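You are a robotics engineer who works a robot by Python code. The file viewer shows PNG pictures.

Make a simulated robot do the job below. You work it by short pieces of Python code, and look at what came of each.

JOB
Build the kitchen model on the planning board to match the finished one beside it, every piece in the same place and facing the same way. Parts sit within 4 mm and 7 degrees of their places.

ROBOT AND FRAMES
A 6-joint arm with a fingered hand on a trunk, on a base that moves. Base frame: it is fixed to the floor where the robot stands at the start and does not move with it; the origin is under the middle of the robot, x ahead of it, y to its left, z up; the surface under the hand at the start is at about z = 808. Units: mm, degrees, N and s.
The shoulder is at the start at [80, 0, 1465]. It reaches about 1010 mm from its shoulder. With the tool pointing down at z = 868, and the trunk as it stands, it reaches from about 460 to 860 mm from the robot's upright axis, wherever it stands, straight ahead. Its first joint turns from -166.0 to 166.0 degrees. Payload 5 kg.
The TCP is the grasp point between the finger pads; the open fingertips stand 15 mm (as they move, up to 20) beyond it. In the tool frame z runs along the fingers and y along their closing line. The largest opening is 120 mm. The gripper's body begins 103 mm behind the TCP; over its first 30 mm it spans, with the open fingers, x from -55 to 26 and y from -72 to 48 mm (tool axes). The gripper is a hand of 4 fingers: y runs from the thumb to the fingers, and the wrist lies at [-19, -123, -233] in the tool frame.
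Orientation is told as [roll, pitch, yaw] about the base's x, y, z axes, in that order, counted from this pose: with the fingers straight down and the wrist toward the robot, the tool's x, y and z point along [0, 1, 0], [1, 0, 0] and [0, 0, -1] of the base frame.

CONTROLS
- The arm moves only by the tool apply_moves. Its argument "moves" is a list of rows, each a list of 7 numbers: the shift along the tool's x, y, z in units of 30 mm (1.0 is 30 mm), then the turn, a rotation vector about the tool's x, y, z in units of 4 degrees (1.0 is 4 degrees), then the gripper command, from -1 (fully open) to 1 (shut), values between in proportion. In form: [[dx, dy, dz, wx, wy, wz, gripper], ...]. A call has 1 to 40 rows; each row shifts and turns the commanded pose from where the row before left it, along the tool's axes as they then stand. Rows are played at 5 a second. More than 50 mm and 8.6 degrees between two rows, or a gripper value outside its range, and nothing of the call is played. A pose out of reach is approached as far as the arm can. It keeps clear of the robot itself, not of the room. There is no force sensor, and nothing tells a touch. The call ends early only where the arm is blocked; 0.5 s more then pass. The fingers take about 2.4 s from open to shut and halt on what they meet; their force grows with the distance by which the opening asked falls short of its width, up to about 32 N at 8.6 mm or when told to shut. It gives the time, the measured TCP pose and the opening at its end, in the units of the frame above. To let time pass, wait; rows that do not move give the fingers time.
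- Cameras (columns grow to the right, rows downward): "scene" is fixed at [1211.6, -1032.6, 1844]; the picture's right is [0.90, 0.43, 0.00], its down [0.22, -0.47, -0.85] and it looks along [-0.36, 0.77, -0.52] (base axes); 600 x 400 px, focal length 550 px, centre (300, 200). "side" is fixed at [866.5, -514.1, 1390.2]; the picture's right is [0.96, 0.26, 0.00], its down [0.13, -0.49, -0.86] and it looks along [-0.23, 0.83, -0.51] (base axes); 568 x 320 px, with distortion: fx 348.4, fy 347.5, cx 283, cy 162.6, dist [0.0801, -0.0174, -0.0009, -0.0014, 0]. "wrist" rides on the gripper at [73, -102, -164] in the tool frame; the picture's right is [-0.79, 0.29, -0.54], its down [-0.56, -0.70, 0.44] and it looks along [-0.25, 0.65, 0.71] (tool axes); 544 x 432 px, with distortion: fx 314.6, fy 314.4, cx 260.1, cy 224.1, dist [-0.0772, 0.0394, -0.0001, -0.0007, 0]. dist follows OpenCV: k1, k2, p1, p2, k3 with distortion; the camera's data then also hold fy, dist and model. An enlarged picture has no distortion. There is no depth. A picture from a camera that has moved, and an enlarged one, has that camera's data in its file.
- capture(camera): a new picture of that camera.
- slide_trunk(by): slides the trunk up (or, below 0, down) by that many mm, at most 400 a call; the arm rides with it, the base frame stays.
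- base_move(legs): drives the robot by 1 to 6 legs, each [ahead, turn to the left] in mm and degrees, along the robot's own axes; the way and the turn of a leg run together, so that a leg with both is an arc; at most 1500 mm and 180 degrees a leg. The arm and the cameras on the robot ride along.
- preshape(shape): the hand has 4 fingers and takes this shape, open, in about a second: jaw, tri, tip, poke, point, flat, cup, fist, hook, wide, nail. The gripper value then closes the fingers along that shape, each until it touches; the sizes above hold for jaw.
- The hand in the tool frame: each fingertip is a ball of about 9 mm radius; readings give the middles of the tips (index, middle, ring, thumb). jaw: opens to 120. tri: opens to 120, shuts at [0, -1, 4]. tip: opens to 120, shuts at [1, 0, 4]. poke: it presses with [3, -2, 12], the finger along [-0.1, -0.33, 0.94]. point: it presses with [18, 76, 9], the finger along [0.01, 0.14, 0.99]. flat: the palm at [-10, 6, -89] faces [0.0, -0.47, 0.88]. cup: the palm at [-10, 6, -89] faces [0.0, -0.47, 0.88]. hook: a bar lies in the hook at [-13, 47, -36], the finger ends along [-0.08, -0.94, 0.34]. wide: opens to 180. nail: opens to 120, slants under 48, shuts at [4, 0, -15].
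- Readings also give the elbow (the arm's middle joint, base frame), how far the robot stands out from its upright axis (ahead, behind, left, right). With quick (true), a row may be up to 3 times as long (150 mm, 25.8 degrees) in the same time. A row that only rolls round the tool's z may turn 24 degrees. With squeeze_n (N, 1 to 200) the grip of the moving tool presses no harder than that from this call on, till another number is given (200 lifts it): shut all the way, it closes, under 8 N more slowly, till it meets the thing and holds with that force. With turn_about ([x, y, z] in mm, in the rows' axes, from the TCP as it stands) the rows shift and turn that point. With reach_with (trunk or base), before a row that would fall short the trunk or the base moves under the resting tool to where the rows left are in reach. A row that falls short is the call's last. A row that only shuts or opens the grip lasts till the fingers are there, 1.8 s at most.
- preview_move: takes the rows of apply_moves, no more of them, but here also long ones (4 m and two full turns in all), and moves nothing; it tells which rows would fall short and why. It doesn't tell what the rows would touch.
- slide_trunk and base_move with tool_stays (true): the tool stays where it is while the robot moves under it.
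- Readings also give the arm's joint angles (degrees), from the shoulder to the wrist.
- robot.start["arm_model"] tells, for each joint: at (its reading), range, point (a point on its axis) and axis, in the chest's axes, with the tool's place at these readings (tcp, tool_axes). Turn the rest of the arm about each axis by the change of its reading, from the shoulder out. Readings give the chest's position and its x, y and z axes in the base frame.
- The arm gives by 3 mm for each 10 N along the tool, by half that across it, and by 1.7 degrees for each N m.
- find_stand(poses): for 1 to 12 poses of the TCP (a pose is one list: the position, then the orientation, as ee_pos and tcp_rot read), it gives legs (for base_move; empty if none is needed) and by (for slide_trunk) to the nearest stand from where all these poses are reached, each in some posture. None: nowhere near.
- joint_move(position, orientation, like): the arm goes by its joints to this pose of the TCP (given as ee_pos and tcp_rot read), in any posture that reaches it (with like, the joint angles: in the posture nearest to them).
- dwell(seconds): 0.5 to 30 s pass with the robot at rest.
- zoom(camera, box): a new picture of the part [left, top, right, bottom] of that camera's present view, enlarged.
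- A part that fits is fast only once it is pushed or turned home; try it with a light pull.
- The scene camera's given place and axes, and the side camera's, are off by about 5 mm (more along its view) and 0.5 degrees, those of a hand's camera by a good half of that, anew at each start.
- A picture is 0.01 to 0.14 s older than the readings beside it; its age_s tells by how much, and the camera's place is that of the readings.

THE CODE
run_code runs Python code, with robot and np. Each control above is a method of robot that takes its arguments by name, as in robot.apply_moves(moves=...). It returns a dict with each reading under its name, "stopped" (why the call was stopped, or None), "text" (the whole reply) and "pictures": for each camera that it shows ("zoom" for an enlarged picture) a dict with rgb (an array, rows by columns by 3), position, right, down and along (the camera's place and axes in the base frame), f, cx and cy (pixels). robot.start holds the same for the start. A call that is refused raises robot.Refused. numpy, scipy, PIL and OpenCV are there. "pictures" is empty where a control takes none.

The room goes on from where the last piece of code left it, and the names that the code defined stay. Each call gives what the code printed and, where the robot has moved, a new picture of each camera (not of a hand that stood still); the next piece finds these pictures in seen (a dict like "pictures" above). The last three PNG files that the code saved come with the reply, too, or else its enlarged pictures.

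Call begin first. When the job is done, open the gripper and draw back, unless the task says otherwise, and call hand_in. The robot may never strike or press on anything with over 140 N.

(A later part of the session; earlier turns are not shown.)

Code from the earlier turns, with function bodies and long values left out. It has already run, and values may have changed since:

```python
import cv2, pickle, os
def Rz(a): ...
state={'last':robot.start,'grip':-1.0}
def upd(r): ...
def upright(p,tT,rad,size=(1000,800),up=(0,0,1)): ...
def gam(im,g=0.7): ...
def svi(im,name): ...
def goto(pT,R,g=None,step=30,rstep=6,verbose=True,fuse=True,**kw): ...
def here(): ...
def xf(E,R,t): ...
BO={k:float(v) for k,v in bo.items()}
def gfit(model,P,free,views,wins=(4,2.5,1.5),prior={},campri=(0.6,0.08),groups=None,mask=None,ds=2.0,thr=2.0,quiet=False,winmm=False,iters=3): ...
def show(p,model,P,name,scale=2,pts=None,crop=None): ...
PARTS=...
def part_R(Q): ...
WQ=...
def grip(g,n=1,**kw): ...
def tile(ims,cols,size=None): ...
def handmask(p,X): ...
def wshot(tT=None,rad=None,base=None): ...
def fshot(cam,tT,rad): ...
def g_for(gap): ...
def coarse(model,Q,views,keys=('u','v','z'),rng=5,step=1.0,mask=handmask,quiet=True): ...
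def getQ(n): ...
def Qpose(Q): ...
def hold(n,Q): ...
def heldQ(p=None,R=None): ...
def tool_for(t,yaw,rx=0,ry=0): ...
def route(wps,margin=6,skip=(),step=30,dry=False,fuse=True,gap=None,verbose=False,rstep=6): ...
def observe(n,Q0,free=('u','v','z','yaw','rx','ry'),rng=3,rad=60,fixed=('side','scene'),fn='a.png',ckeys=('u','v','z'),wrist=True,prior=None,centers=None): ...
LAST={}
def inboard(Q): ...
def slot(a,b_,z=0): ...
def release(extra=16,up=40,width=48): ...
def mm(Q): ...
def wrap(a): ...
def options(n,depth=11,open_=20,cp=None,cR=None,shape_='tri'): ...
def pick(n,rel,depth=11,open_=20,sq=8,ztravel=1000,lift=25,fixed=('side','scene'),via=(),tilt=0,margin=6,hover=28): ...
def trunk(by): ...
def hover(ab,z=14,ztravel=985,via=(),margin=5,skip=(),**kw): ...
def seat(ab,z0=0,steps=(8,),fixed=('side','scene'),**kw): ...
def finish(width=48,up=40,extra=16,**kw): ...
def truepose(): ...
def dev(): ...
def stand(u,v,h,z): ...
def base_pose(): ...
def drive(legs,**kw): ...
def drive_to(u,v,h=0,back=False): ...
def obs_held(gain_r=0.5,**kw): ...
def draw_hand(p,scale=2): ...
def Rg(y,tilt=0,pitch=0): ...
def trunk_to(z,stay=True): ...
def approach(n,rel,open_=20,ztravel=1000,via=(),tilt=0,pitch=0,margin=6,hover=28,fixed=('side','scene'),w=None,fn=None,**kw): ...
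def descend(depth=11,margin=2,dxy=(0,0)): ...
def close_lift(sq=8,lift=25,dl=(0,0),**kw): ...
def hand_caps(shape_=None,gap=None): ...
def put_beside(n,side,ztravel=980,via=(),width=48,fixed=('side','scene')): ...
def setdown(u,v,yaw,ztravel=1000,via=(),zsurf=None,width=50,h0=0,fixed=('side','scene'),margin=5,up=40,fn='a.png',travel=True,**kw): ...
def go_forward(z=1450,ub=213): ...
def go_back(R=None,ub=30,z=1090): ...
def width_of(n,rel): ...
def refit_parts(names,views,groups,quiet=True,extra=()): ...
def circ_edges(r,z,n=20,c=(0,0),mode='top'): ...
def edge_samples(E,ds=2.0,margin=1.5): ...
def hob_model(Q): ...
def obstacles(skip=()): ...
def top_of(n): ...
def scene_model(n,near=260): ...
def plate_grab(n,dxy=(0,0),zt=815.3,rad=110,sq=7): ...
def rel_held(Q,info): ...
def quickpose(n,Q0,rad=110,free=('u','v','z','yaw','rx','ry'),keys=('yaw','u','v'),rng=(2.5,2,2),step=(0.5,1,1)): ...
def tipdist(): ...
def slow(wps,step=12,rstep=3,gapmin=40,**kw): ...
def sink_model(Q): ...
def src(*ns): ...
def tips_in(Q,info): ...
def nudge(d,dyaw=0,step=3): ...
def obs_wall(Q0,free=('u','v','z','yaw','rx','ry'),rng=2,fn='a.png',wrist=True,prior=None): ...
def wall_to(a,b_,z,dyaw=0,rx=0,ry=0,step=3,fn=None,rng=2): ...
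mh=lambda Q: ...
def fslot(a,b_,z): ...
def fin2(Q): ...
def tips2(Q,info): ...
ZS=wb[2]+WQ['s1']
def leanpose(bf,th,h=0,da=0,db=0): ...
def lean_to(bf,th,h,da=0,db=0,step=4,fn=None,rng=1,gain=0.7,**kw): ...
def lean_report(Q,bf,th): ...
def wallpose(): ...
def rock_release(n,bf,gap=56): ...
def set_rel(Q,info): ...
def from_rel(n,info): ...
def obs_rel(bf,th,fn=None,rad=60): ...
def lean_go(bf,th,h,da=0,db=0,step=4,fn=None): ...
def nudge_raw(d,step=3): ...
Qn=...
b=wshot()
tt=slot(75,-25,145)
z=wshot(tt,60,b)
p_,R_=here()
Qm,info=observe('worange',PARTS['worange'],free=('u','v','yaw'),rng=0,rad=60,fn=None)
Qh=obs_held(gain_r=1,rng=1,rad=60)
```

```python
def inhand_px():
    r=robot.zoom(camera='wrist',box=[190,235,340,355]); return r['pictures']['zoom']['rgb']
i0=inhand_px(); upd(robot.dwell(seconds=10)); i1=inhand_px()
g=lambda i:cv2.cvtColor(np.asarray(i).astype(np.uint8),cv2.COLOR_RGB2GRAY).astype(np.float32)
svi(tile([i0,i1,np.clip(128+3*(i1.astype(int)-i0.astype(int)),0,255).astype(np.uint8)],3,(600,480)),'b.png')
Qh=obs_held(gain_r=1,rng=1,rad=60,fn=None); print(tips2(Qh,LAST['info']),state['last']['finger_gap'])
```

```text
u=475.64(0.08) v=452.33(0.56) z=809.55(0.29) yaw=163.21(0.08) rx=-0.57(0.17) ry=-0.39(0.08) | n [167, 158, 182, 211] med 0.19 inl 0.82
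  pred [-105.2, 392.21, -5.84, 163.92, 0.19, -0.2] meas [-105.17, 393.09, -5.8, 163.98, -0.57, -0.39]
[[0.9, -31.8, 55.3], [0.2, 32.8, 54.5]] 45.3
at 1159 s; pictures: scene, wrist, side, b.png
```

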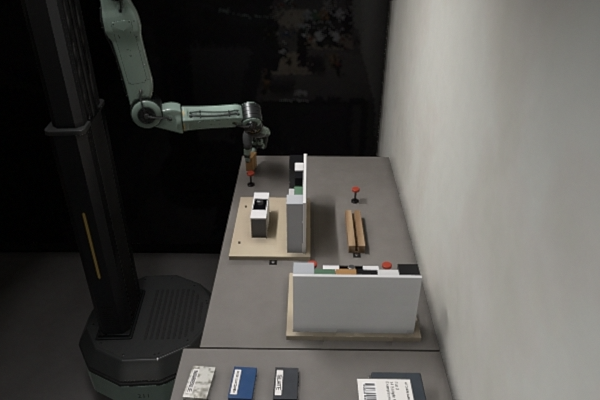

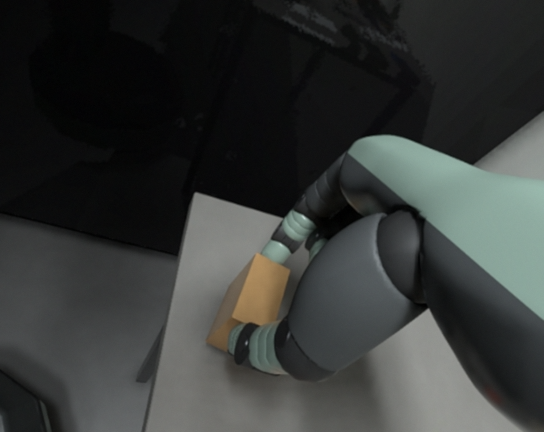

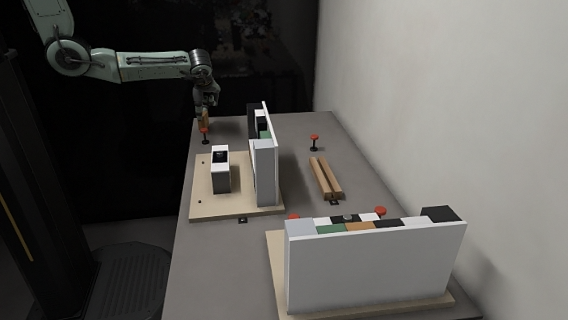

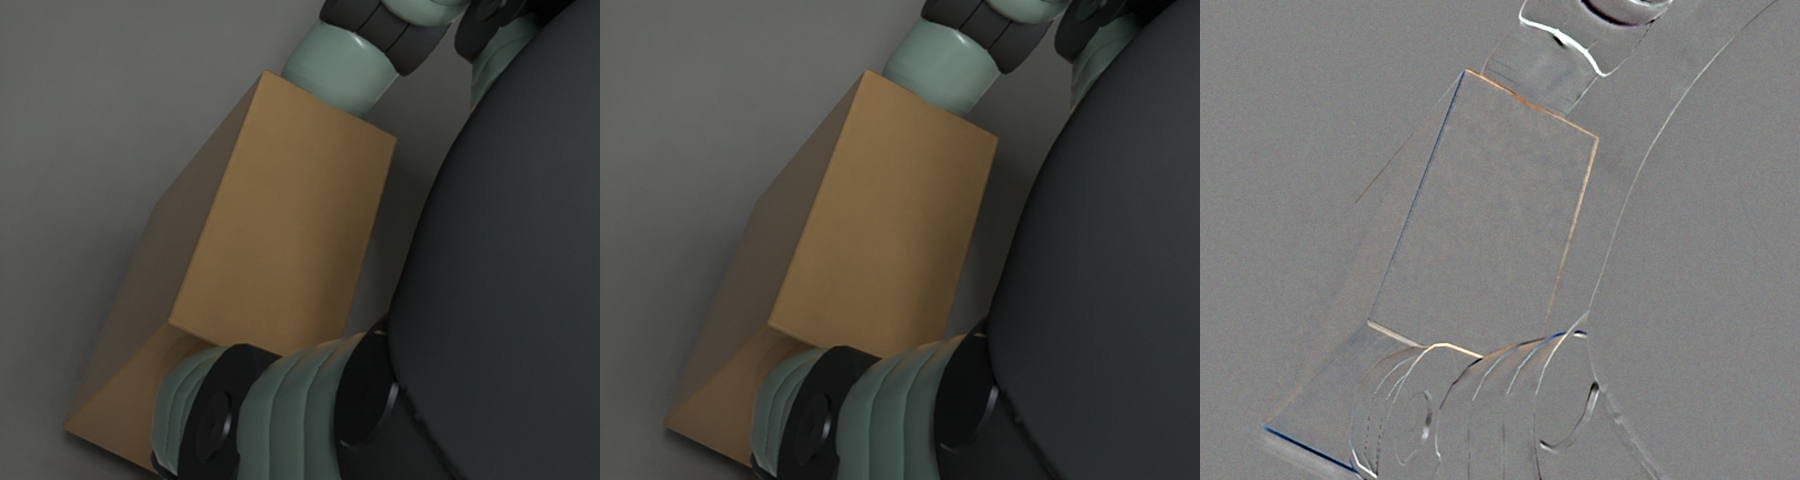

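```python
wp=[tool_for([560,440,815],130),tool_for([585,330,815],60),tool_for([575,310,815],20)]
slow(wp,step=12,rstep=4,gapmin=38,margin=6); upd(robot.dwell(seconds=0.5))
i2=inhand_px(); svi(tile([i1,i2,np.clip(128+3*(i2.astype(int)-i1.astype(int)),0,255).astype(np.uint8)],3,(600,480)),'b.png')
Qh=obs_held(gain_r=1,rng=3,rad=60); print(tips2(Qh,LAST['info']),state['last']['finger_gap'])
```

```text
at [561.2 439.9 874.8] err [-1.  -0.5 -0.5] rot [0.26, 0.13, -0.24] gap 45.2 q [-10.4  -0.8   0.   89.7  27.1 -60.2 -30.9]
at [585.2 329.9 875.6] err [-0.8  1.8  0.3] rot [0.0, 0.03, -0.04] gap 45.3 q [-16.8  -7.1   0.   96.6 -25.7 -59.8  59.9]
at [572.  309.1 874.9] err [-2.5  1.3 -0.4] rot [0.25, -0.0, 0.26] gap 45.3 q [-24.7  -0.1   0.   89.4 -38.3 -86.  102. ]
u=573.25(0.06) v=309.52(0.11) z=815.78(0.10) yaw=19.32(0.06) rx=0.82(0.15) ry=-0.46(0.06) | n [1742, 192, 1132, 722] med 0.31 inl 0.65
  pred [-4.22, 252.29, -0.38, 20.8, 0.03, -0.01] meas [-5.64, 251.6, 0.44, 20.09, 0.82, -0.46]
[[1.0, -31.6, 55.9], [-0.4, 32.0, 54.3]] 45.3
at 1168 s; pictures: scene, wrist, side, b.png, a.png
```

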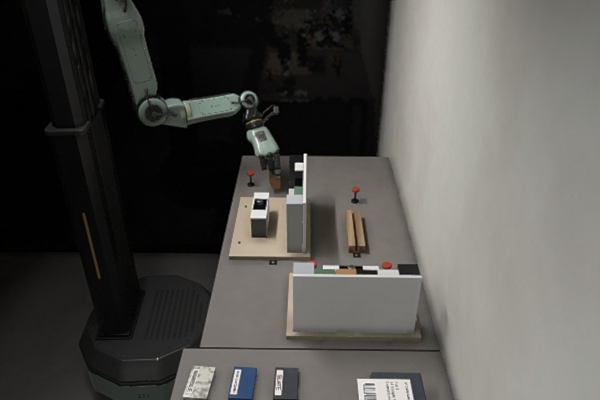

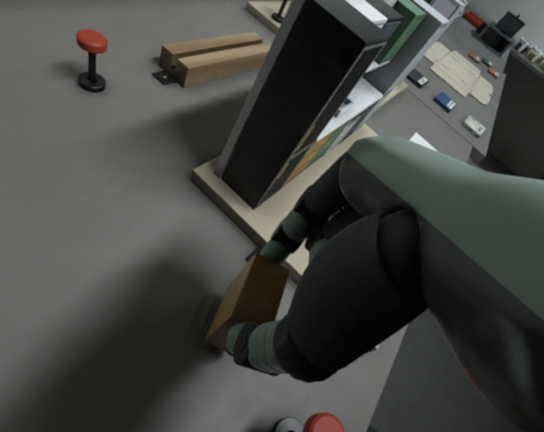

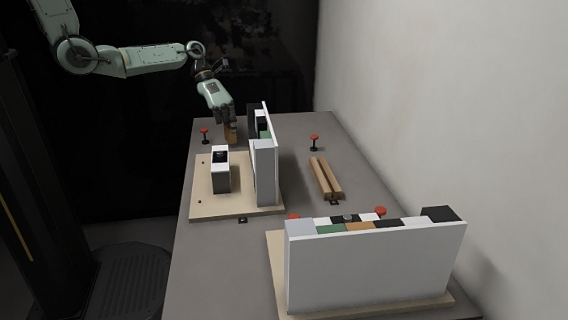

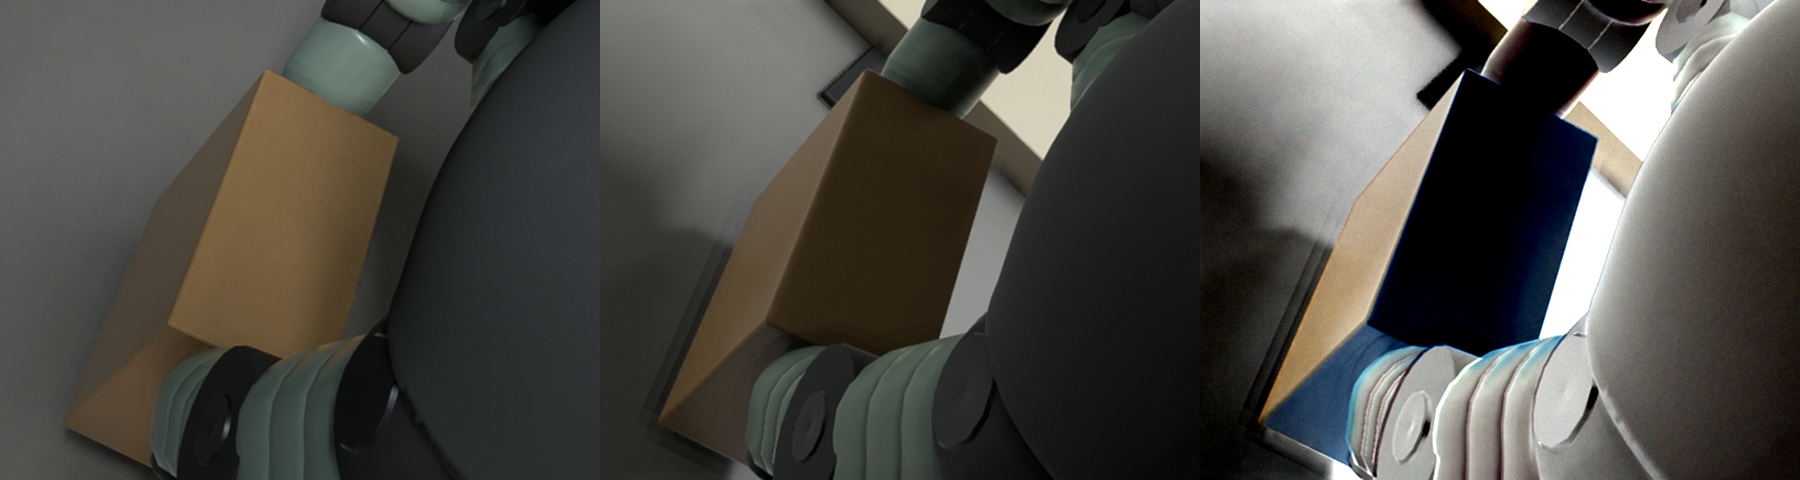

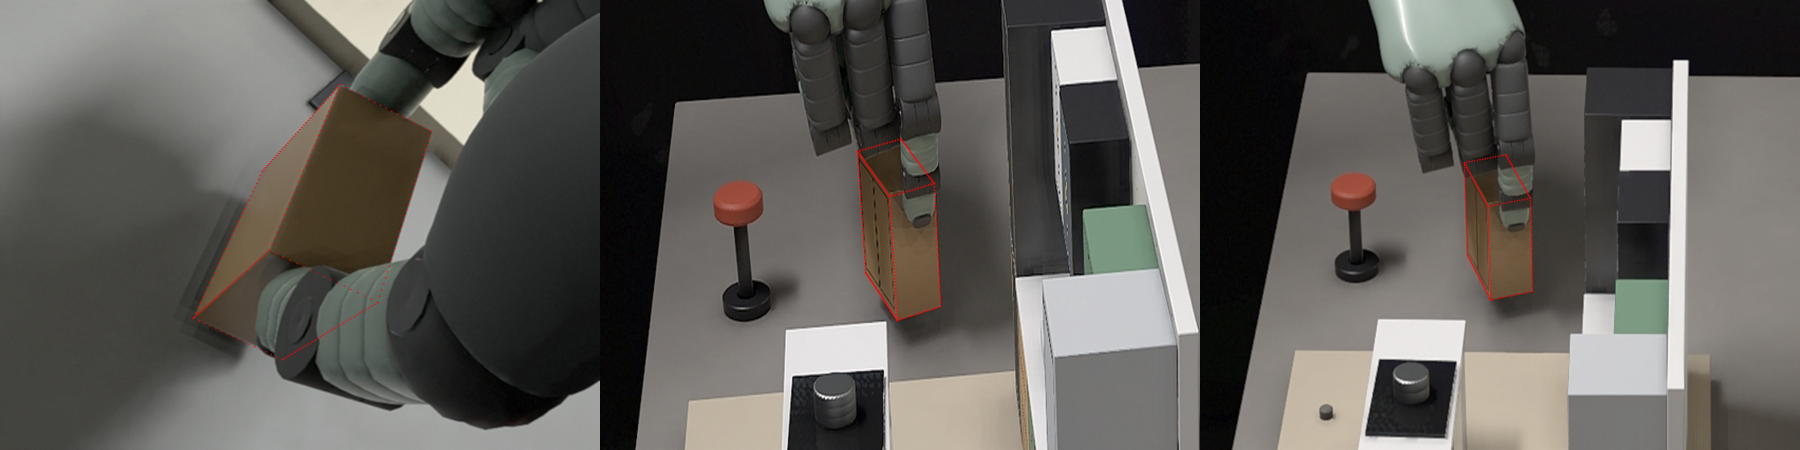

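```python
bf=-25.0; TH_=0
wp=[tool_for([575,290,930],20),tool_for(slot(5,100,ZS+22),BO['yaw']+5),tool_for(slot(25,bf,ZS+20),BO['yaw'])]
slow(wp,step=15,rstep=4,gapmin=40,margin=6); upd(robot.dwell(seconds=0.5))
Qh=obs_held(gain_r=1,rng=3,rad=60,fn=None); print(tips2(Qh,LAST['info'])); set_rel(Qh,LAST['info'])
Qh=lean_go(bf,0,19,-30,0,step=8,fn='a.png')
```

```text
at [575.2 290.2 988.4] err [-0.9  0.8 -1. ] rot [0.18, 0.13, -0.36] gap 45.3 q [-22.5  -0.2   0.  108.2 -39.3 -99.8  87.9]
at [ 582.4  156.2 1012. ] err [-0.4 -0.7 -0.5] rot [0.02, -0.04, 0.12] gap 45.3 q [  -4.6    1.2    0.   110.7  -39.5 -101.2   83.5]
at [ 601.2   30.4 1009.8] err [ 0.1 -1.2 -0.7] rot [-0.19, 0.35, 0.21] gap 45.3 q [ 12.7   5.7   0.  104.9 -36.2 -93.2  74.9]
u=600.87(0.05) v=31.59(0.10) z=946.88(0.10) yaw=-0.12(0.06) rx=0.32(0.15) ry=0.11(0.06) | n [1344, 631, 1257, 796] med 0.32 inl 0.67
  pred [24.97, -25.17, 135.61, 0.03, -0.02, 0.04] meas [25.71, -25.94, 131.54, 0.65, 0.32, 0.11]
[[0.7, -31.4, 59.3], [-0.5, 32.2, 57.1]]
u=633.58(0.07) v=32.73(0.11) z=950.66(0.19) yaw=-0.44(0.09) rx=-0.23(0.18) ry=-0.46(0.08) | n [980, 603, 953, 714] med 0.30 inl 0.68
  by hand pose [58.79, -23.91, 135.63, -0.36, 0.24, -0.5]
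   low edge off [-28.84, 1.09, 19.83] top a -29.19 tips [[0.7, -31.4, 59.3], [-0.5, 32.2, 57.1]] gap 45.3
u=633.58(0.07) v=32.78(0.10) z=950.65(0.13) yaw=-0.55(0.09) rx=0.07(0.13) ry=-0.48(0.07) | n [986, 620, 952, 711] med 0.31 inl 0.68
  by fit [58.4, -24.3, 135.31, 0.22, 0.07, -0.48]
   low edge off [-28.97, 0.7, 19.59] top a -29.56 tips [[0.7, -31.2, 59.6], [0.2, 32.4, 57.5]] gap 45.3
at 1177 s; pictures: scene, wrist, side, a.png
```

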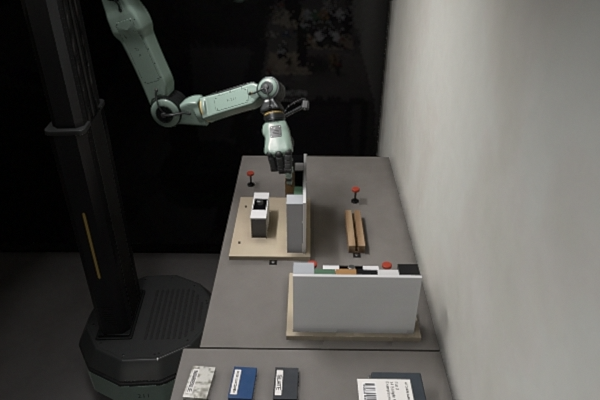

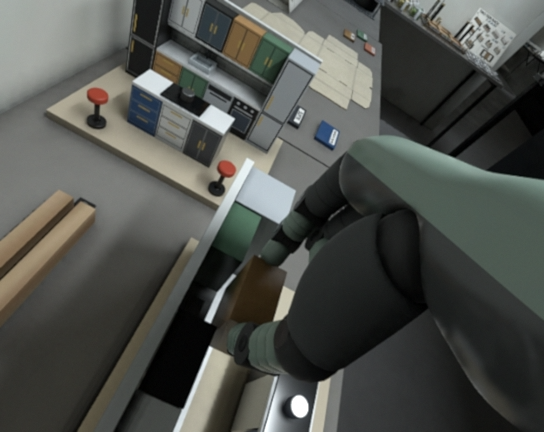

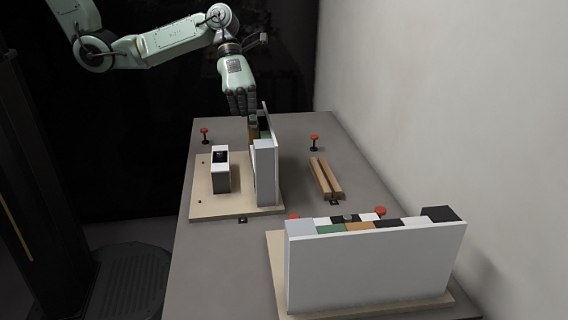

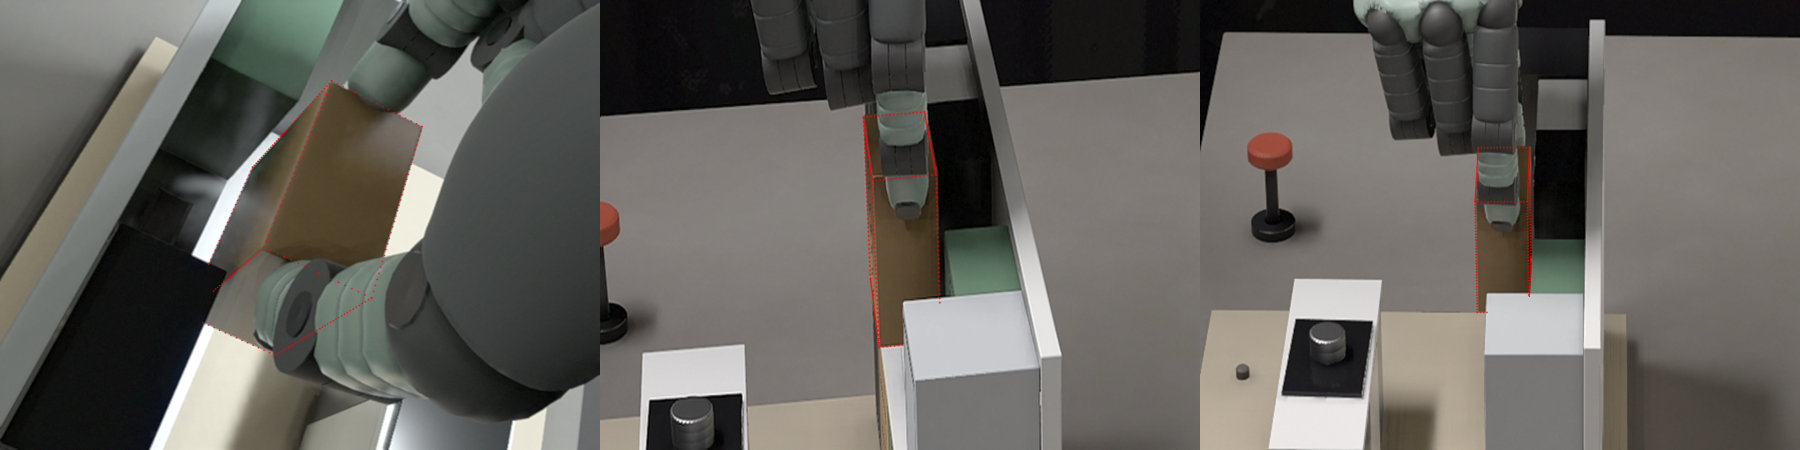

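```python
def quick_obs():
    Q,info=observe('worange',heldQ(),rng=1,rad=60,fn='a.png',prior={'rx':0.5,'ry':2,'yaw':1}); e=lean_report(Q,bf,0); print(inboard(Q)); return Q,e
nudge_raw([5.5,-0.6,-4],step=3)
Qh,e=quick_obs()
if e[0]>-25 and abs(Qh['ry'])<1.5 and e[2]>10:
    hold('worange',Qh)
    nudge_raw([-0.6-e[0],-0.5*e[1],14.5-e[2]],step=6)
    Qh,e=quick_obs()
```

```text
u=639.48(0.08) v=32.82(0.14) z=947.15(0.26) yaw=-0.82(0.09) rx=-0.07(0.16) ry=-0.52(0.08) | n [982, 613, 913, 721] med 0.42 inl 0.57
   low edge off [-23.2, 0.81, 16.15] top a -23.7 tips [[0.7, -31.4, 59.1], [-0.0, 32.2, 57.1]] gap 45.3
[64.29, -24.19, 131.81, -0.05, -0.07, -0.52]
u=663.10(0.30) v=32.07(0.57) z=946.69(0.43) yaw=-1.24(0.21) rx=-0.21(0.38) ry=-0.59(0.32) | n [982, 579, 733, 695] med 0.33 inl 0.67
   low edge off [0.24, 0.38, 15.75] top a -0.15 tips [[-0.8, -32.3, 58.3], [-2.2, 31.2, 56.6]] gap 45.3
[87.92, -24.62, 131.35, -0.47, -0.21, -0.59]
at 1179 s; pictures: scene, wrist, side, a.png
```

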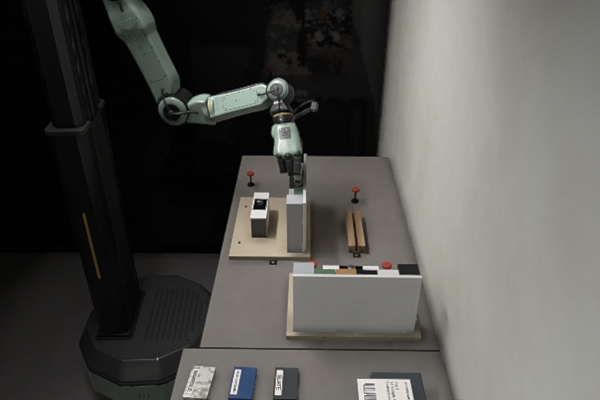

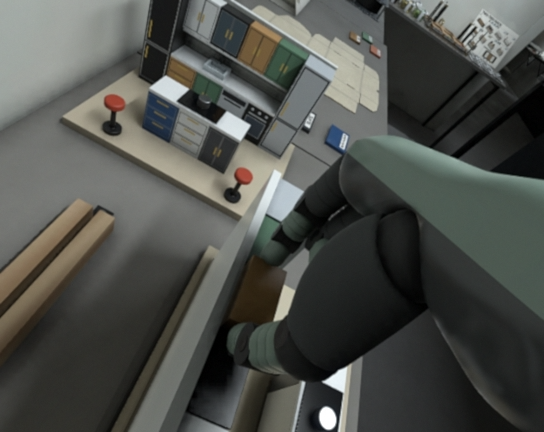

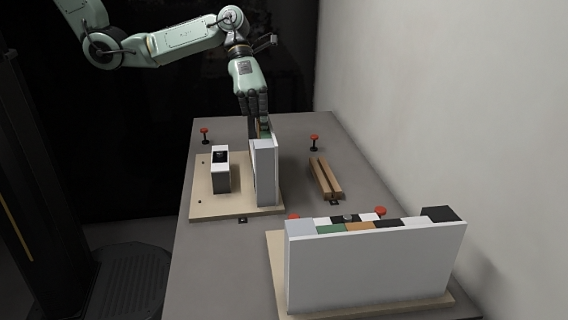

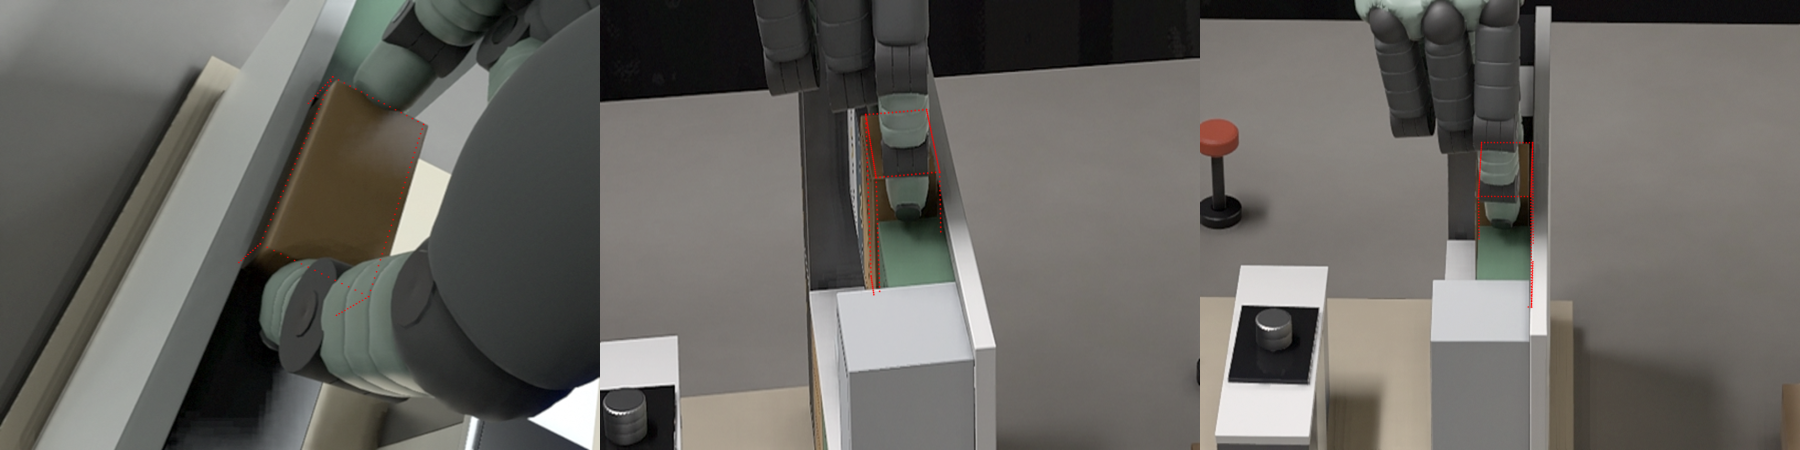

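```python
Qh=obs_rel(bf,0,fn='a.png')
```

```text
u=662.96(0.25) v=32.09(0.41) z=946.61(0.35) yaw=-0.94(0.20) rx=-0.10(0.26) ry=-0.59(0.27) | n [985, 576, 729, 695] med 0.33 inl 0.67
  by hand pose [85.99, -25.01, 130.54, -0.34, 0.31, -0.25]
   low edge off [-1.63, -0.01, 14.71] top a -1.74 tips [[0.7, -31.4, 59.3], [-0.5, 32.2, 57.1]] gap 45.3
u=661.44(0.24) v=32.34(0.32) z=946.07(0.27) yaw=-1.30(0.17) rx=0.27(0.19) ry=-0.22(0.24) | n [1019, 575, 764, 693] med 0.33 inl 0.67
  by fit [86.26, -24.37, 130.73, -0.53, 0.27, -0.22]
   low edge off [-1.44, 0.63, 14.92] top a -1.43 tips [[0.5, -32.1, 59.1], [-0.9, 31.5, 56.8]] gap 45.3
at 1179 s; pictures: a.png
```

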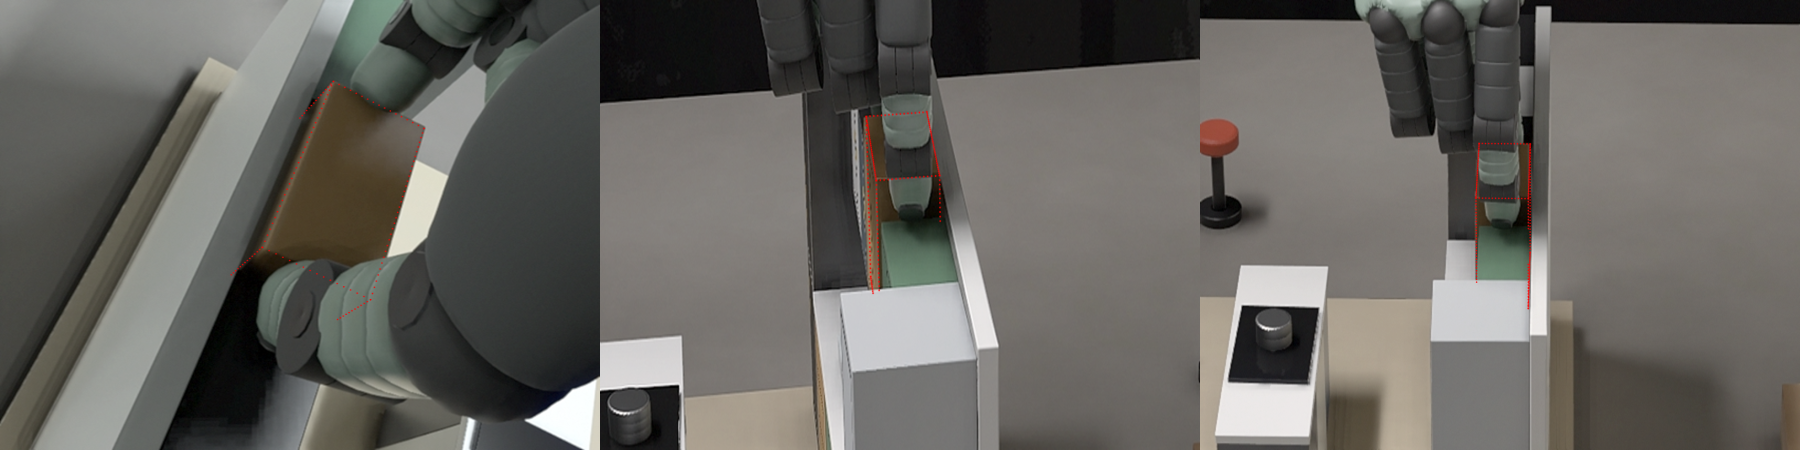

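```python
nudge_raw([1.1,-0.2,-1.6],step=2)
Qh=obs_rel(bf,0); e=lean_report(Qh,bf,0)
if -1.0<e[0]<0.9 and abs(e[1])<1.2:
    Qn=rock_release('worange',bf,gap=56); wallpose()
```

```text
u=662.63(0.23) v=31.97(0.35) z=946.37(0.24) yaw=-1.09(0.16) rx=0.25(0.29) ry=-0.70(0.23) | n [1003, 580, 762, 687] med 0.34 inl 0.64
  by hand pose [87.07, -25.3, 129.81, -0.33, 0.38, -0.48]
   low edge off [-0.54, -0.3, 13.95] top a -0.89 tips [[0.7, -31.4, 59.3], [-0.5, 32.2, 57.1]] gap 45.3
u=662.47(0.23) v=31.29(0.29) z=945.25(0.22) yaw=-0.45(0.12) rx=0.38(0.19) ry=-1.12(0.22) | n [996, 583, 764, 686] med 0.33 inl 0.64
  by fit [87.31, -25.41, 129.91, 0.32, 0.38, -1.12]
   low edge off [-0.02, -0.41, 14.05] top a -1.3 tips [[0.7, -31.3, 59.2], [0.2, 32.3, 56.9]] gap 45.3
   low edge off [-0.02, -0.41, 14.05] top a -1.3 tips [[0.7, -31.3, 59.2], [0.2, 32.3, 56.9]] gap 45.3
at [ 654.6   31.5 1057. ] err [0.7 0.8 0.7] rot [0.06, -0.28, -0.15] gap 56.9 q [ 11.5  14.7   0.  101.  -37.2 -98.1  73.8]
u=662.35(0.31) v=31.97(0.15) z=932.30(0.06) yaw=-0.82(0.12) rx=0.05(0.13) ry=-0.75(0.31) | n [1243, 808, 1145, 814] med 0.30 inl 0.72
[87.17, -24.73, 116.96, -0.05, 0.05, -0.75] target 87.47 -25.0 115.69
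u=681.72(0.08) yaw=-0.84(0.02) ry=-0.29(0.02) | n [345, 161, 290, 3, 3, 3] med 0.19 inl 0.79
at 1185 s; pictures: scene, wrist, side, b.png, a.png
```

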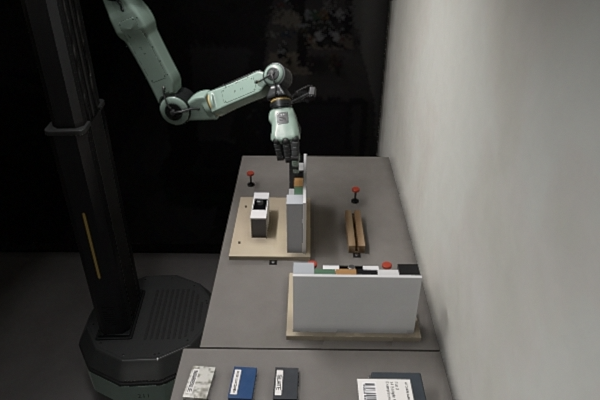

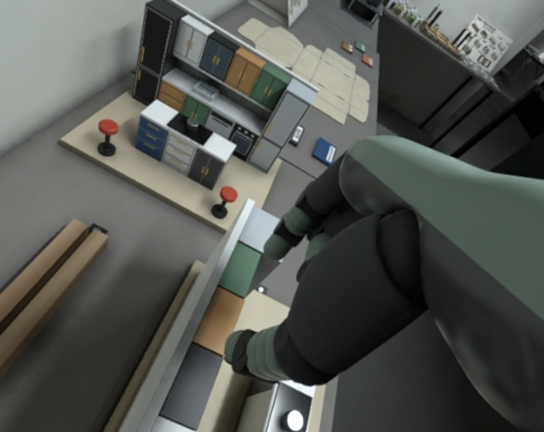

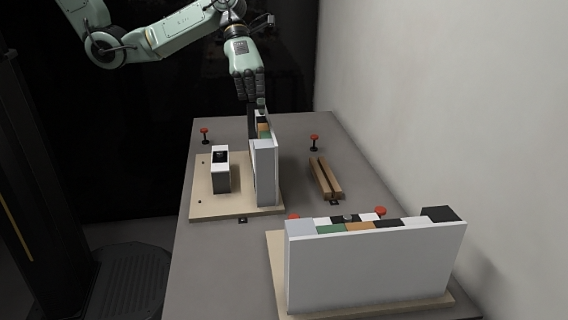

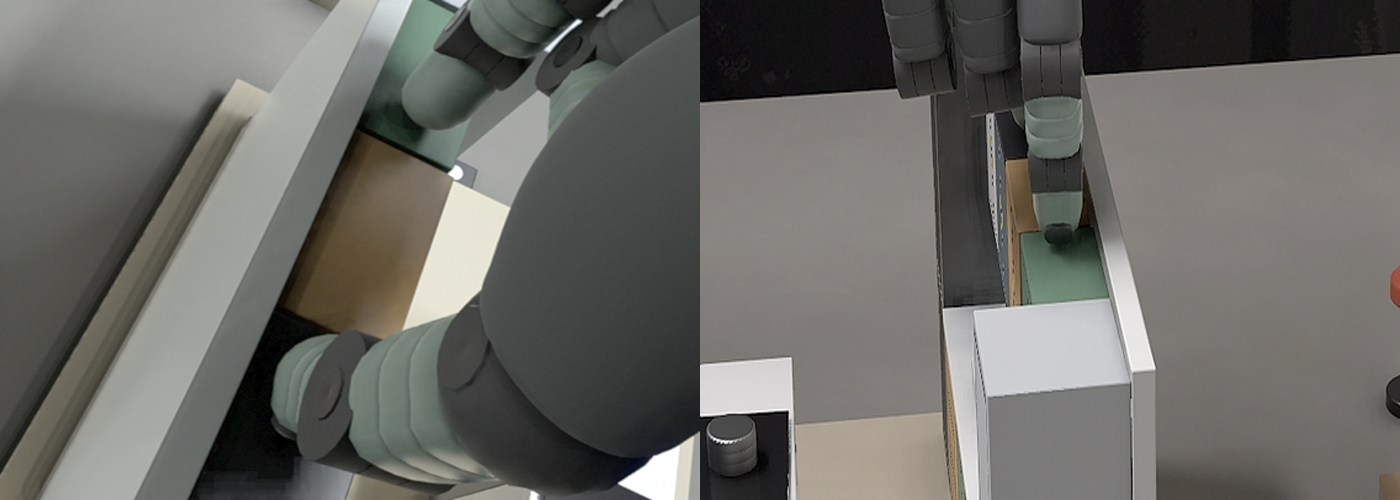

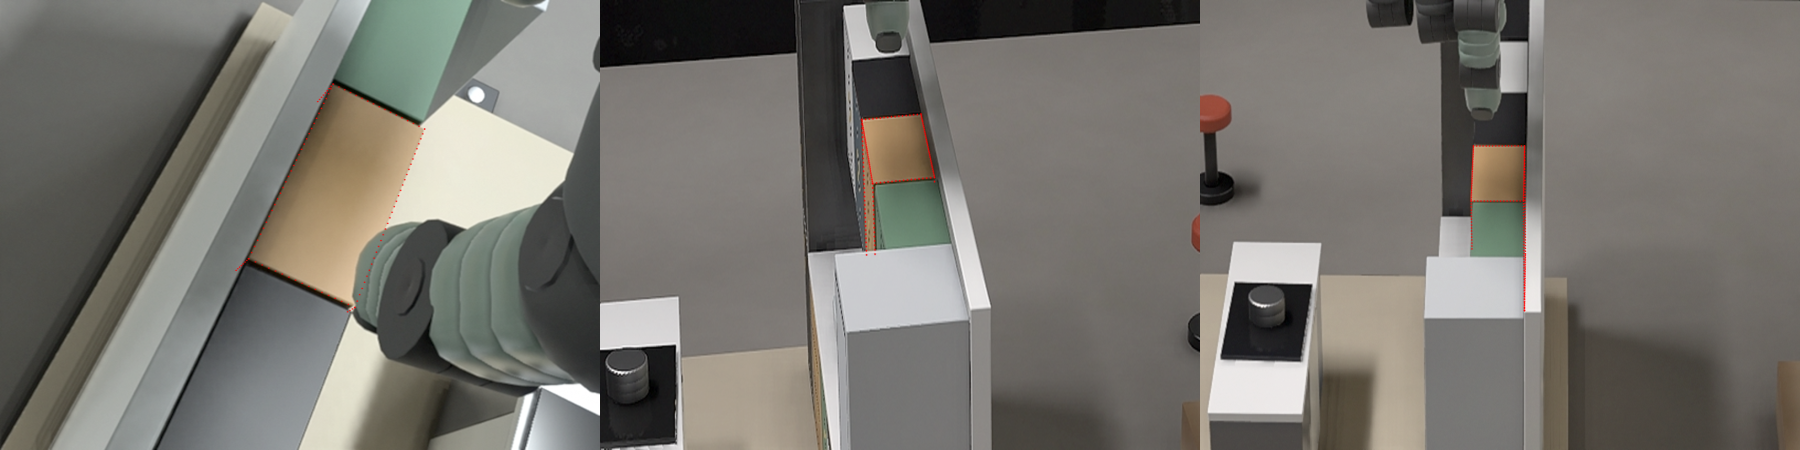

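```python
PARTS['worange'].update(Qn); WQ['ry']=-0.28
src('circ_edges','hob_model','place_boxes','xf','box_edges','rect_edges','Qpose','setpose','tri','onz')
b=wshot(); ims=[]
for t in ([699,-217,842],[909,-220,842]):
    ims.append(gam(upright(wshot(t,45,b),t,38,(450,560))['rgb']))
for t in ([481.5,338.8,828],[861.5,224,828]):
    ims.append(gam(upright(fshot('side',t,45),t,38,(450,560))['rgb']))
for c in ('side','scene'):
  for t in ([480,162,818],[478,-47,818]):
    ims.append(gam(upright(fshot(c,t,30),t,15,(450,560))['rgb']))
svi(tile(ims,4),'a.png')
```

```text
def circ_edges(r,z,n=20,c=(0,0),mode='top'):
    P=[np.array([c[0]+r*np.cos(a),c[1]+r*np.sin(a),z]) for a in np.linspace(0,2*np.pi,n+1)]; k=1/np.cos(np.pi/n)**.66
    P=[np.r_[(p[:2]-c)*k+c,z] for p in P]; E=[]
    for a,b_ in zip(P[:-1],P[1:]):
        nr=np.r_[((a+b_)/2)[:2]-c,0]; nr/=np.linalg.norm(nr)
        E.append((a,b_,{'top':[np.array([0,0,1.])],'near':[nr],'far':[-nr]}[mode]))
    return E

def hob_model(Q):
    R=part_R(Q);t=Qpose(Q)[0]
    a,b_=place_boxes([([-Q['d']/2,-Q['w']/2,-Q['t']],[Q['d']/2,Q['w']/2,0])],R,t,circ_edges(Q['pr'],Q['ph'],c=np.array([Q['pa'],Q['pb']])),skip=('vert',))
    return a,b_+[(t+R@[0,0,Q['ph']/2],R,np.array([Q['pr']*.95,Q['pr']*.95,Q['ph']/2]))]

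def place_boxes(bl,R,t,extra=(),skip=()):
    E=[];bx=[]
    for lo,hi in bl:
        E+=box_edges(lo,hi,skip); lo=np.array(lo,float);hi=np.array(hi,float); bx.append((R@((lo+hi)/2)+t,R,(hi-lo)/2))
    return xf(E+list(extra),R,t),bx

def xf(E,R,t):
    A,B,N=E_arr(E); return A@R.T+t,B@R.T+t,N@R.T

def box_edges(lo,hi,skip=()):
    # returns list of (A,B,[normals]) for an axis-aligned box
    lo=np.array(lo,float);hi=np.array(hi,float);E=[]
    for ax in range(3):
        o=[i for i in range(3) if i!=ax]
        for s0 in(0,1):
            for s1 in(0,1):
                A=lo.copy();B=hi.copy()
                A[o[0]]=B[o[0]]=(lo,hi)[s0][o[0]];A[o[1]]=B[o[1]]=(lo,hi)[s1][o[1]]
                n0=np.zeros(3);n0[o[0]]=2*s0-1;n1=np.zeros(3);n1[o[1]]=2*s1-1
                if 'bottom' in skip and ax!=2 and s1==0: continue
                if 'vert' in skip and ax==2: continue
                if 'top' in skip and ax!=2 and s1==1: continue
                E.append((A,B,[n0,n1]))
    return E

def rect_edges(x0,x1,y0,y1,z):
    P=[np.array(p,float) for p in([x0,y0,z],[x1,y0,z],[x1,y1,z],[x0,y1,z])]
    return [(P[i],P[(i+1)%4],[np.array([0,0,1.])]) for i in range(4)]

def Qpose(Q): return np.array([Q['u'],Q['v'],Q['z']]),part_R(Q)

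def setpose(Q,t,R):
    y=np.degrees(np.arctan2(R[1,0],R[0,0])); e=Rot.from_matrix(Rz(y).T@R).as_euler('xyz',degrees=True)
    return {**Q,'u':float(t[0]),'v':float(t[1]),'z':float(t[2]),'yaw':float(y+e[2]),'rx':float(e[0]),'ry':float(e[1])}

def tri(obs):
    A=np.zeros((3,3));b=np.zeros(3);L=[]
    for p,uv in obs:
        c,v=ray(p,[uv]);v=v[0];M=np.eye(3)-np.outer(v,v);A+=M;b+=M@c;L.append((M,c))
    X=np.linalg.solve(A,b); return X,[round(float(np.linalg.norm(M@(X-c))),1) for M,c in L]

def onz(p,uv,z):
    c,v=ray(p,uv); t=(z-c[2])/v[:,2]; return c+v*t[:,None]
at 1185 s; pictures: a.png
```

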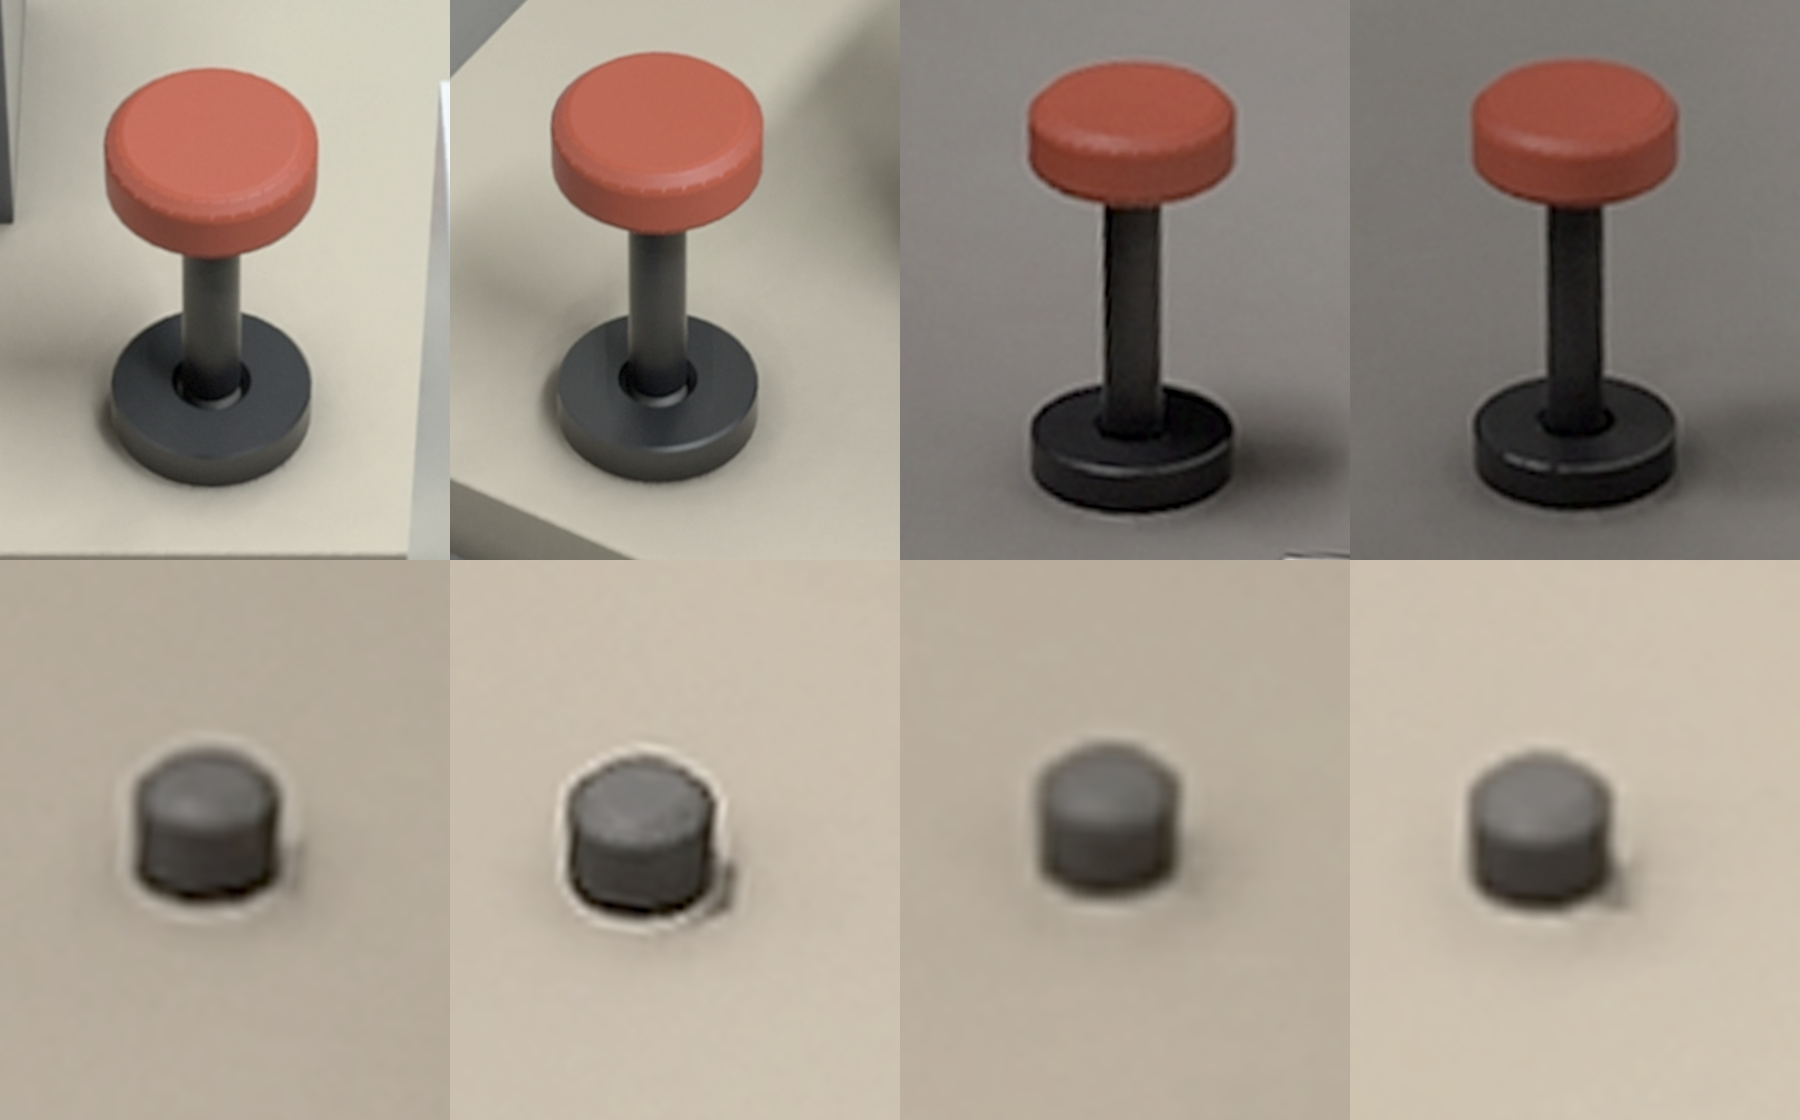

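```python
def stool_model(Q):
    R=part_R(Q); t=Qpose(Q)[0]
    E=circ_edges(Q['rs']-Q['ch'],Q['H'],24,np.zeros(2),'far')+circ_edges(Q['rs'],Q['H']-Q['st'],24,np.zeros(2),'near')+circ_edges(Q['rb'],Q['hb'],24,np.zeros(2),'far')+circ_edges(Q['rb'],0,24,np.zeros(2),'near')
    bx=[(t+R@[0,0,Q['H']/2],R,np.array([3.8,3.8,Q['H']/2-0.5]))]
    for a in (0,30,60):
        bx.append((t+R@[0,0,Q['H']-Q['st']/2],R@Rz(a),np.array([9.3,9.3,Q['st']/2-0.5]))); bx.append((t+R@[0,0,Q['hb']/2],R@Rz(a),np.array([9.2,9.2,Q['hb']/2-0.5])))
    return xf(E,R,t),bx
def peg_model(Q):
    t=np.array([Q['u'],Q['v'],Q['z']]); E=circ_edges(Q['r']-0.7,Q['h'],16,np.zeros(2),'far')+circ_edges(Q['r'],0,16,np.zeros(2),'near')
    return xf(E,np.eye(3),t),[]
SD=dict(rs=14,ch=1.3,H=53,st=8.5,rb=13.6,hb=7,yaw=0,rx=0,ry=0,d=28,w=28)
ims=[]; ST={}
for n,(u,v) in (('stool1',(481.5,338.8)),('stool2',(861.5,224))):
    V=[fshot(c,[u,v,826],40) for c in('side','scene')]
    Q0=coarse(stool_model,{**SD,'u':u,'v':v,'z':800},V,keys=('u','v'),rng=3,step=0.7)
    Q,info=gfit(stool_model,Q0,['u','v','rs','H','st','rb','hb'],V,wins=(1.6,1,0.7),groups=[-1,-1],mask=handmask,winmm=True,ds=0.8,campri=None); ST[n]=Q
    ims+=[show(c,stool_model,Q,None) for c in V]
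PEG={}
for n,(u,v) in (('L',(479,162)),('R',(477.5,-47))):
    V=[fshot(c,[u,v,818],30) for c in('side','scene')]
    Q0=coarse(peg_model,dict(u=u,v=v,z=BO['z'],r=3.8,h=5.5),V,keys=('u','v'),rng=3,step=0.5)
    Q,info=gfit(peg_model,Q0,['u','v','r','h'],V,wins=(1,0.7),groups=[-1,-1],mask=handmask,winmm=True,ds=0.5,campri=None); PEG[n]=Q; print(inboard({**Q,'yaw':0,'rx':0,'ry':0}))
    ims.append(show(V[0],peg_model,Q,None))
svi(tile(ims,3,(600,400)),'a.png')
```

```text
u=482.48(0.10) v=338.87(0.41) rs=13.63(0.28) H=55.02(0.31) st=9.21(0.46) rb=13.74(0.23) hb=5.89(0.41) | n [84, 85] med 0.19 inl 0.79
u=861.53(0.11) v=224.15(0.35) rs=13.48(0.25) H=55.36(0.28) st=9.31(0.41) rb=13.66(0.20) hb=6.25(0.38) | n [80, 84] med 0.12 inl 0.93
u=478.85(0.23) v=163.89(0.70) r=3.87(0.43) h=5.43(0.76) | n [14, 14] med 0.22 inl 1.00
[-98.08, 104.72, 0.0, 0.77, 0.0, 0.0]
u=476.02(0.19) v=-46.27(0.59) r=4.02(0.35) h=5.22(0.76) | n [14, 14] med 0.19 inl 0.89
[-98.08, -105.46, 0.0, 0.77, 0.0, 0.0]
at 1185 s; pictures: a.png
```

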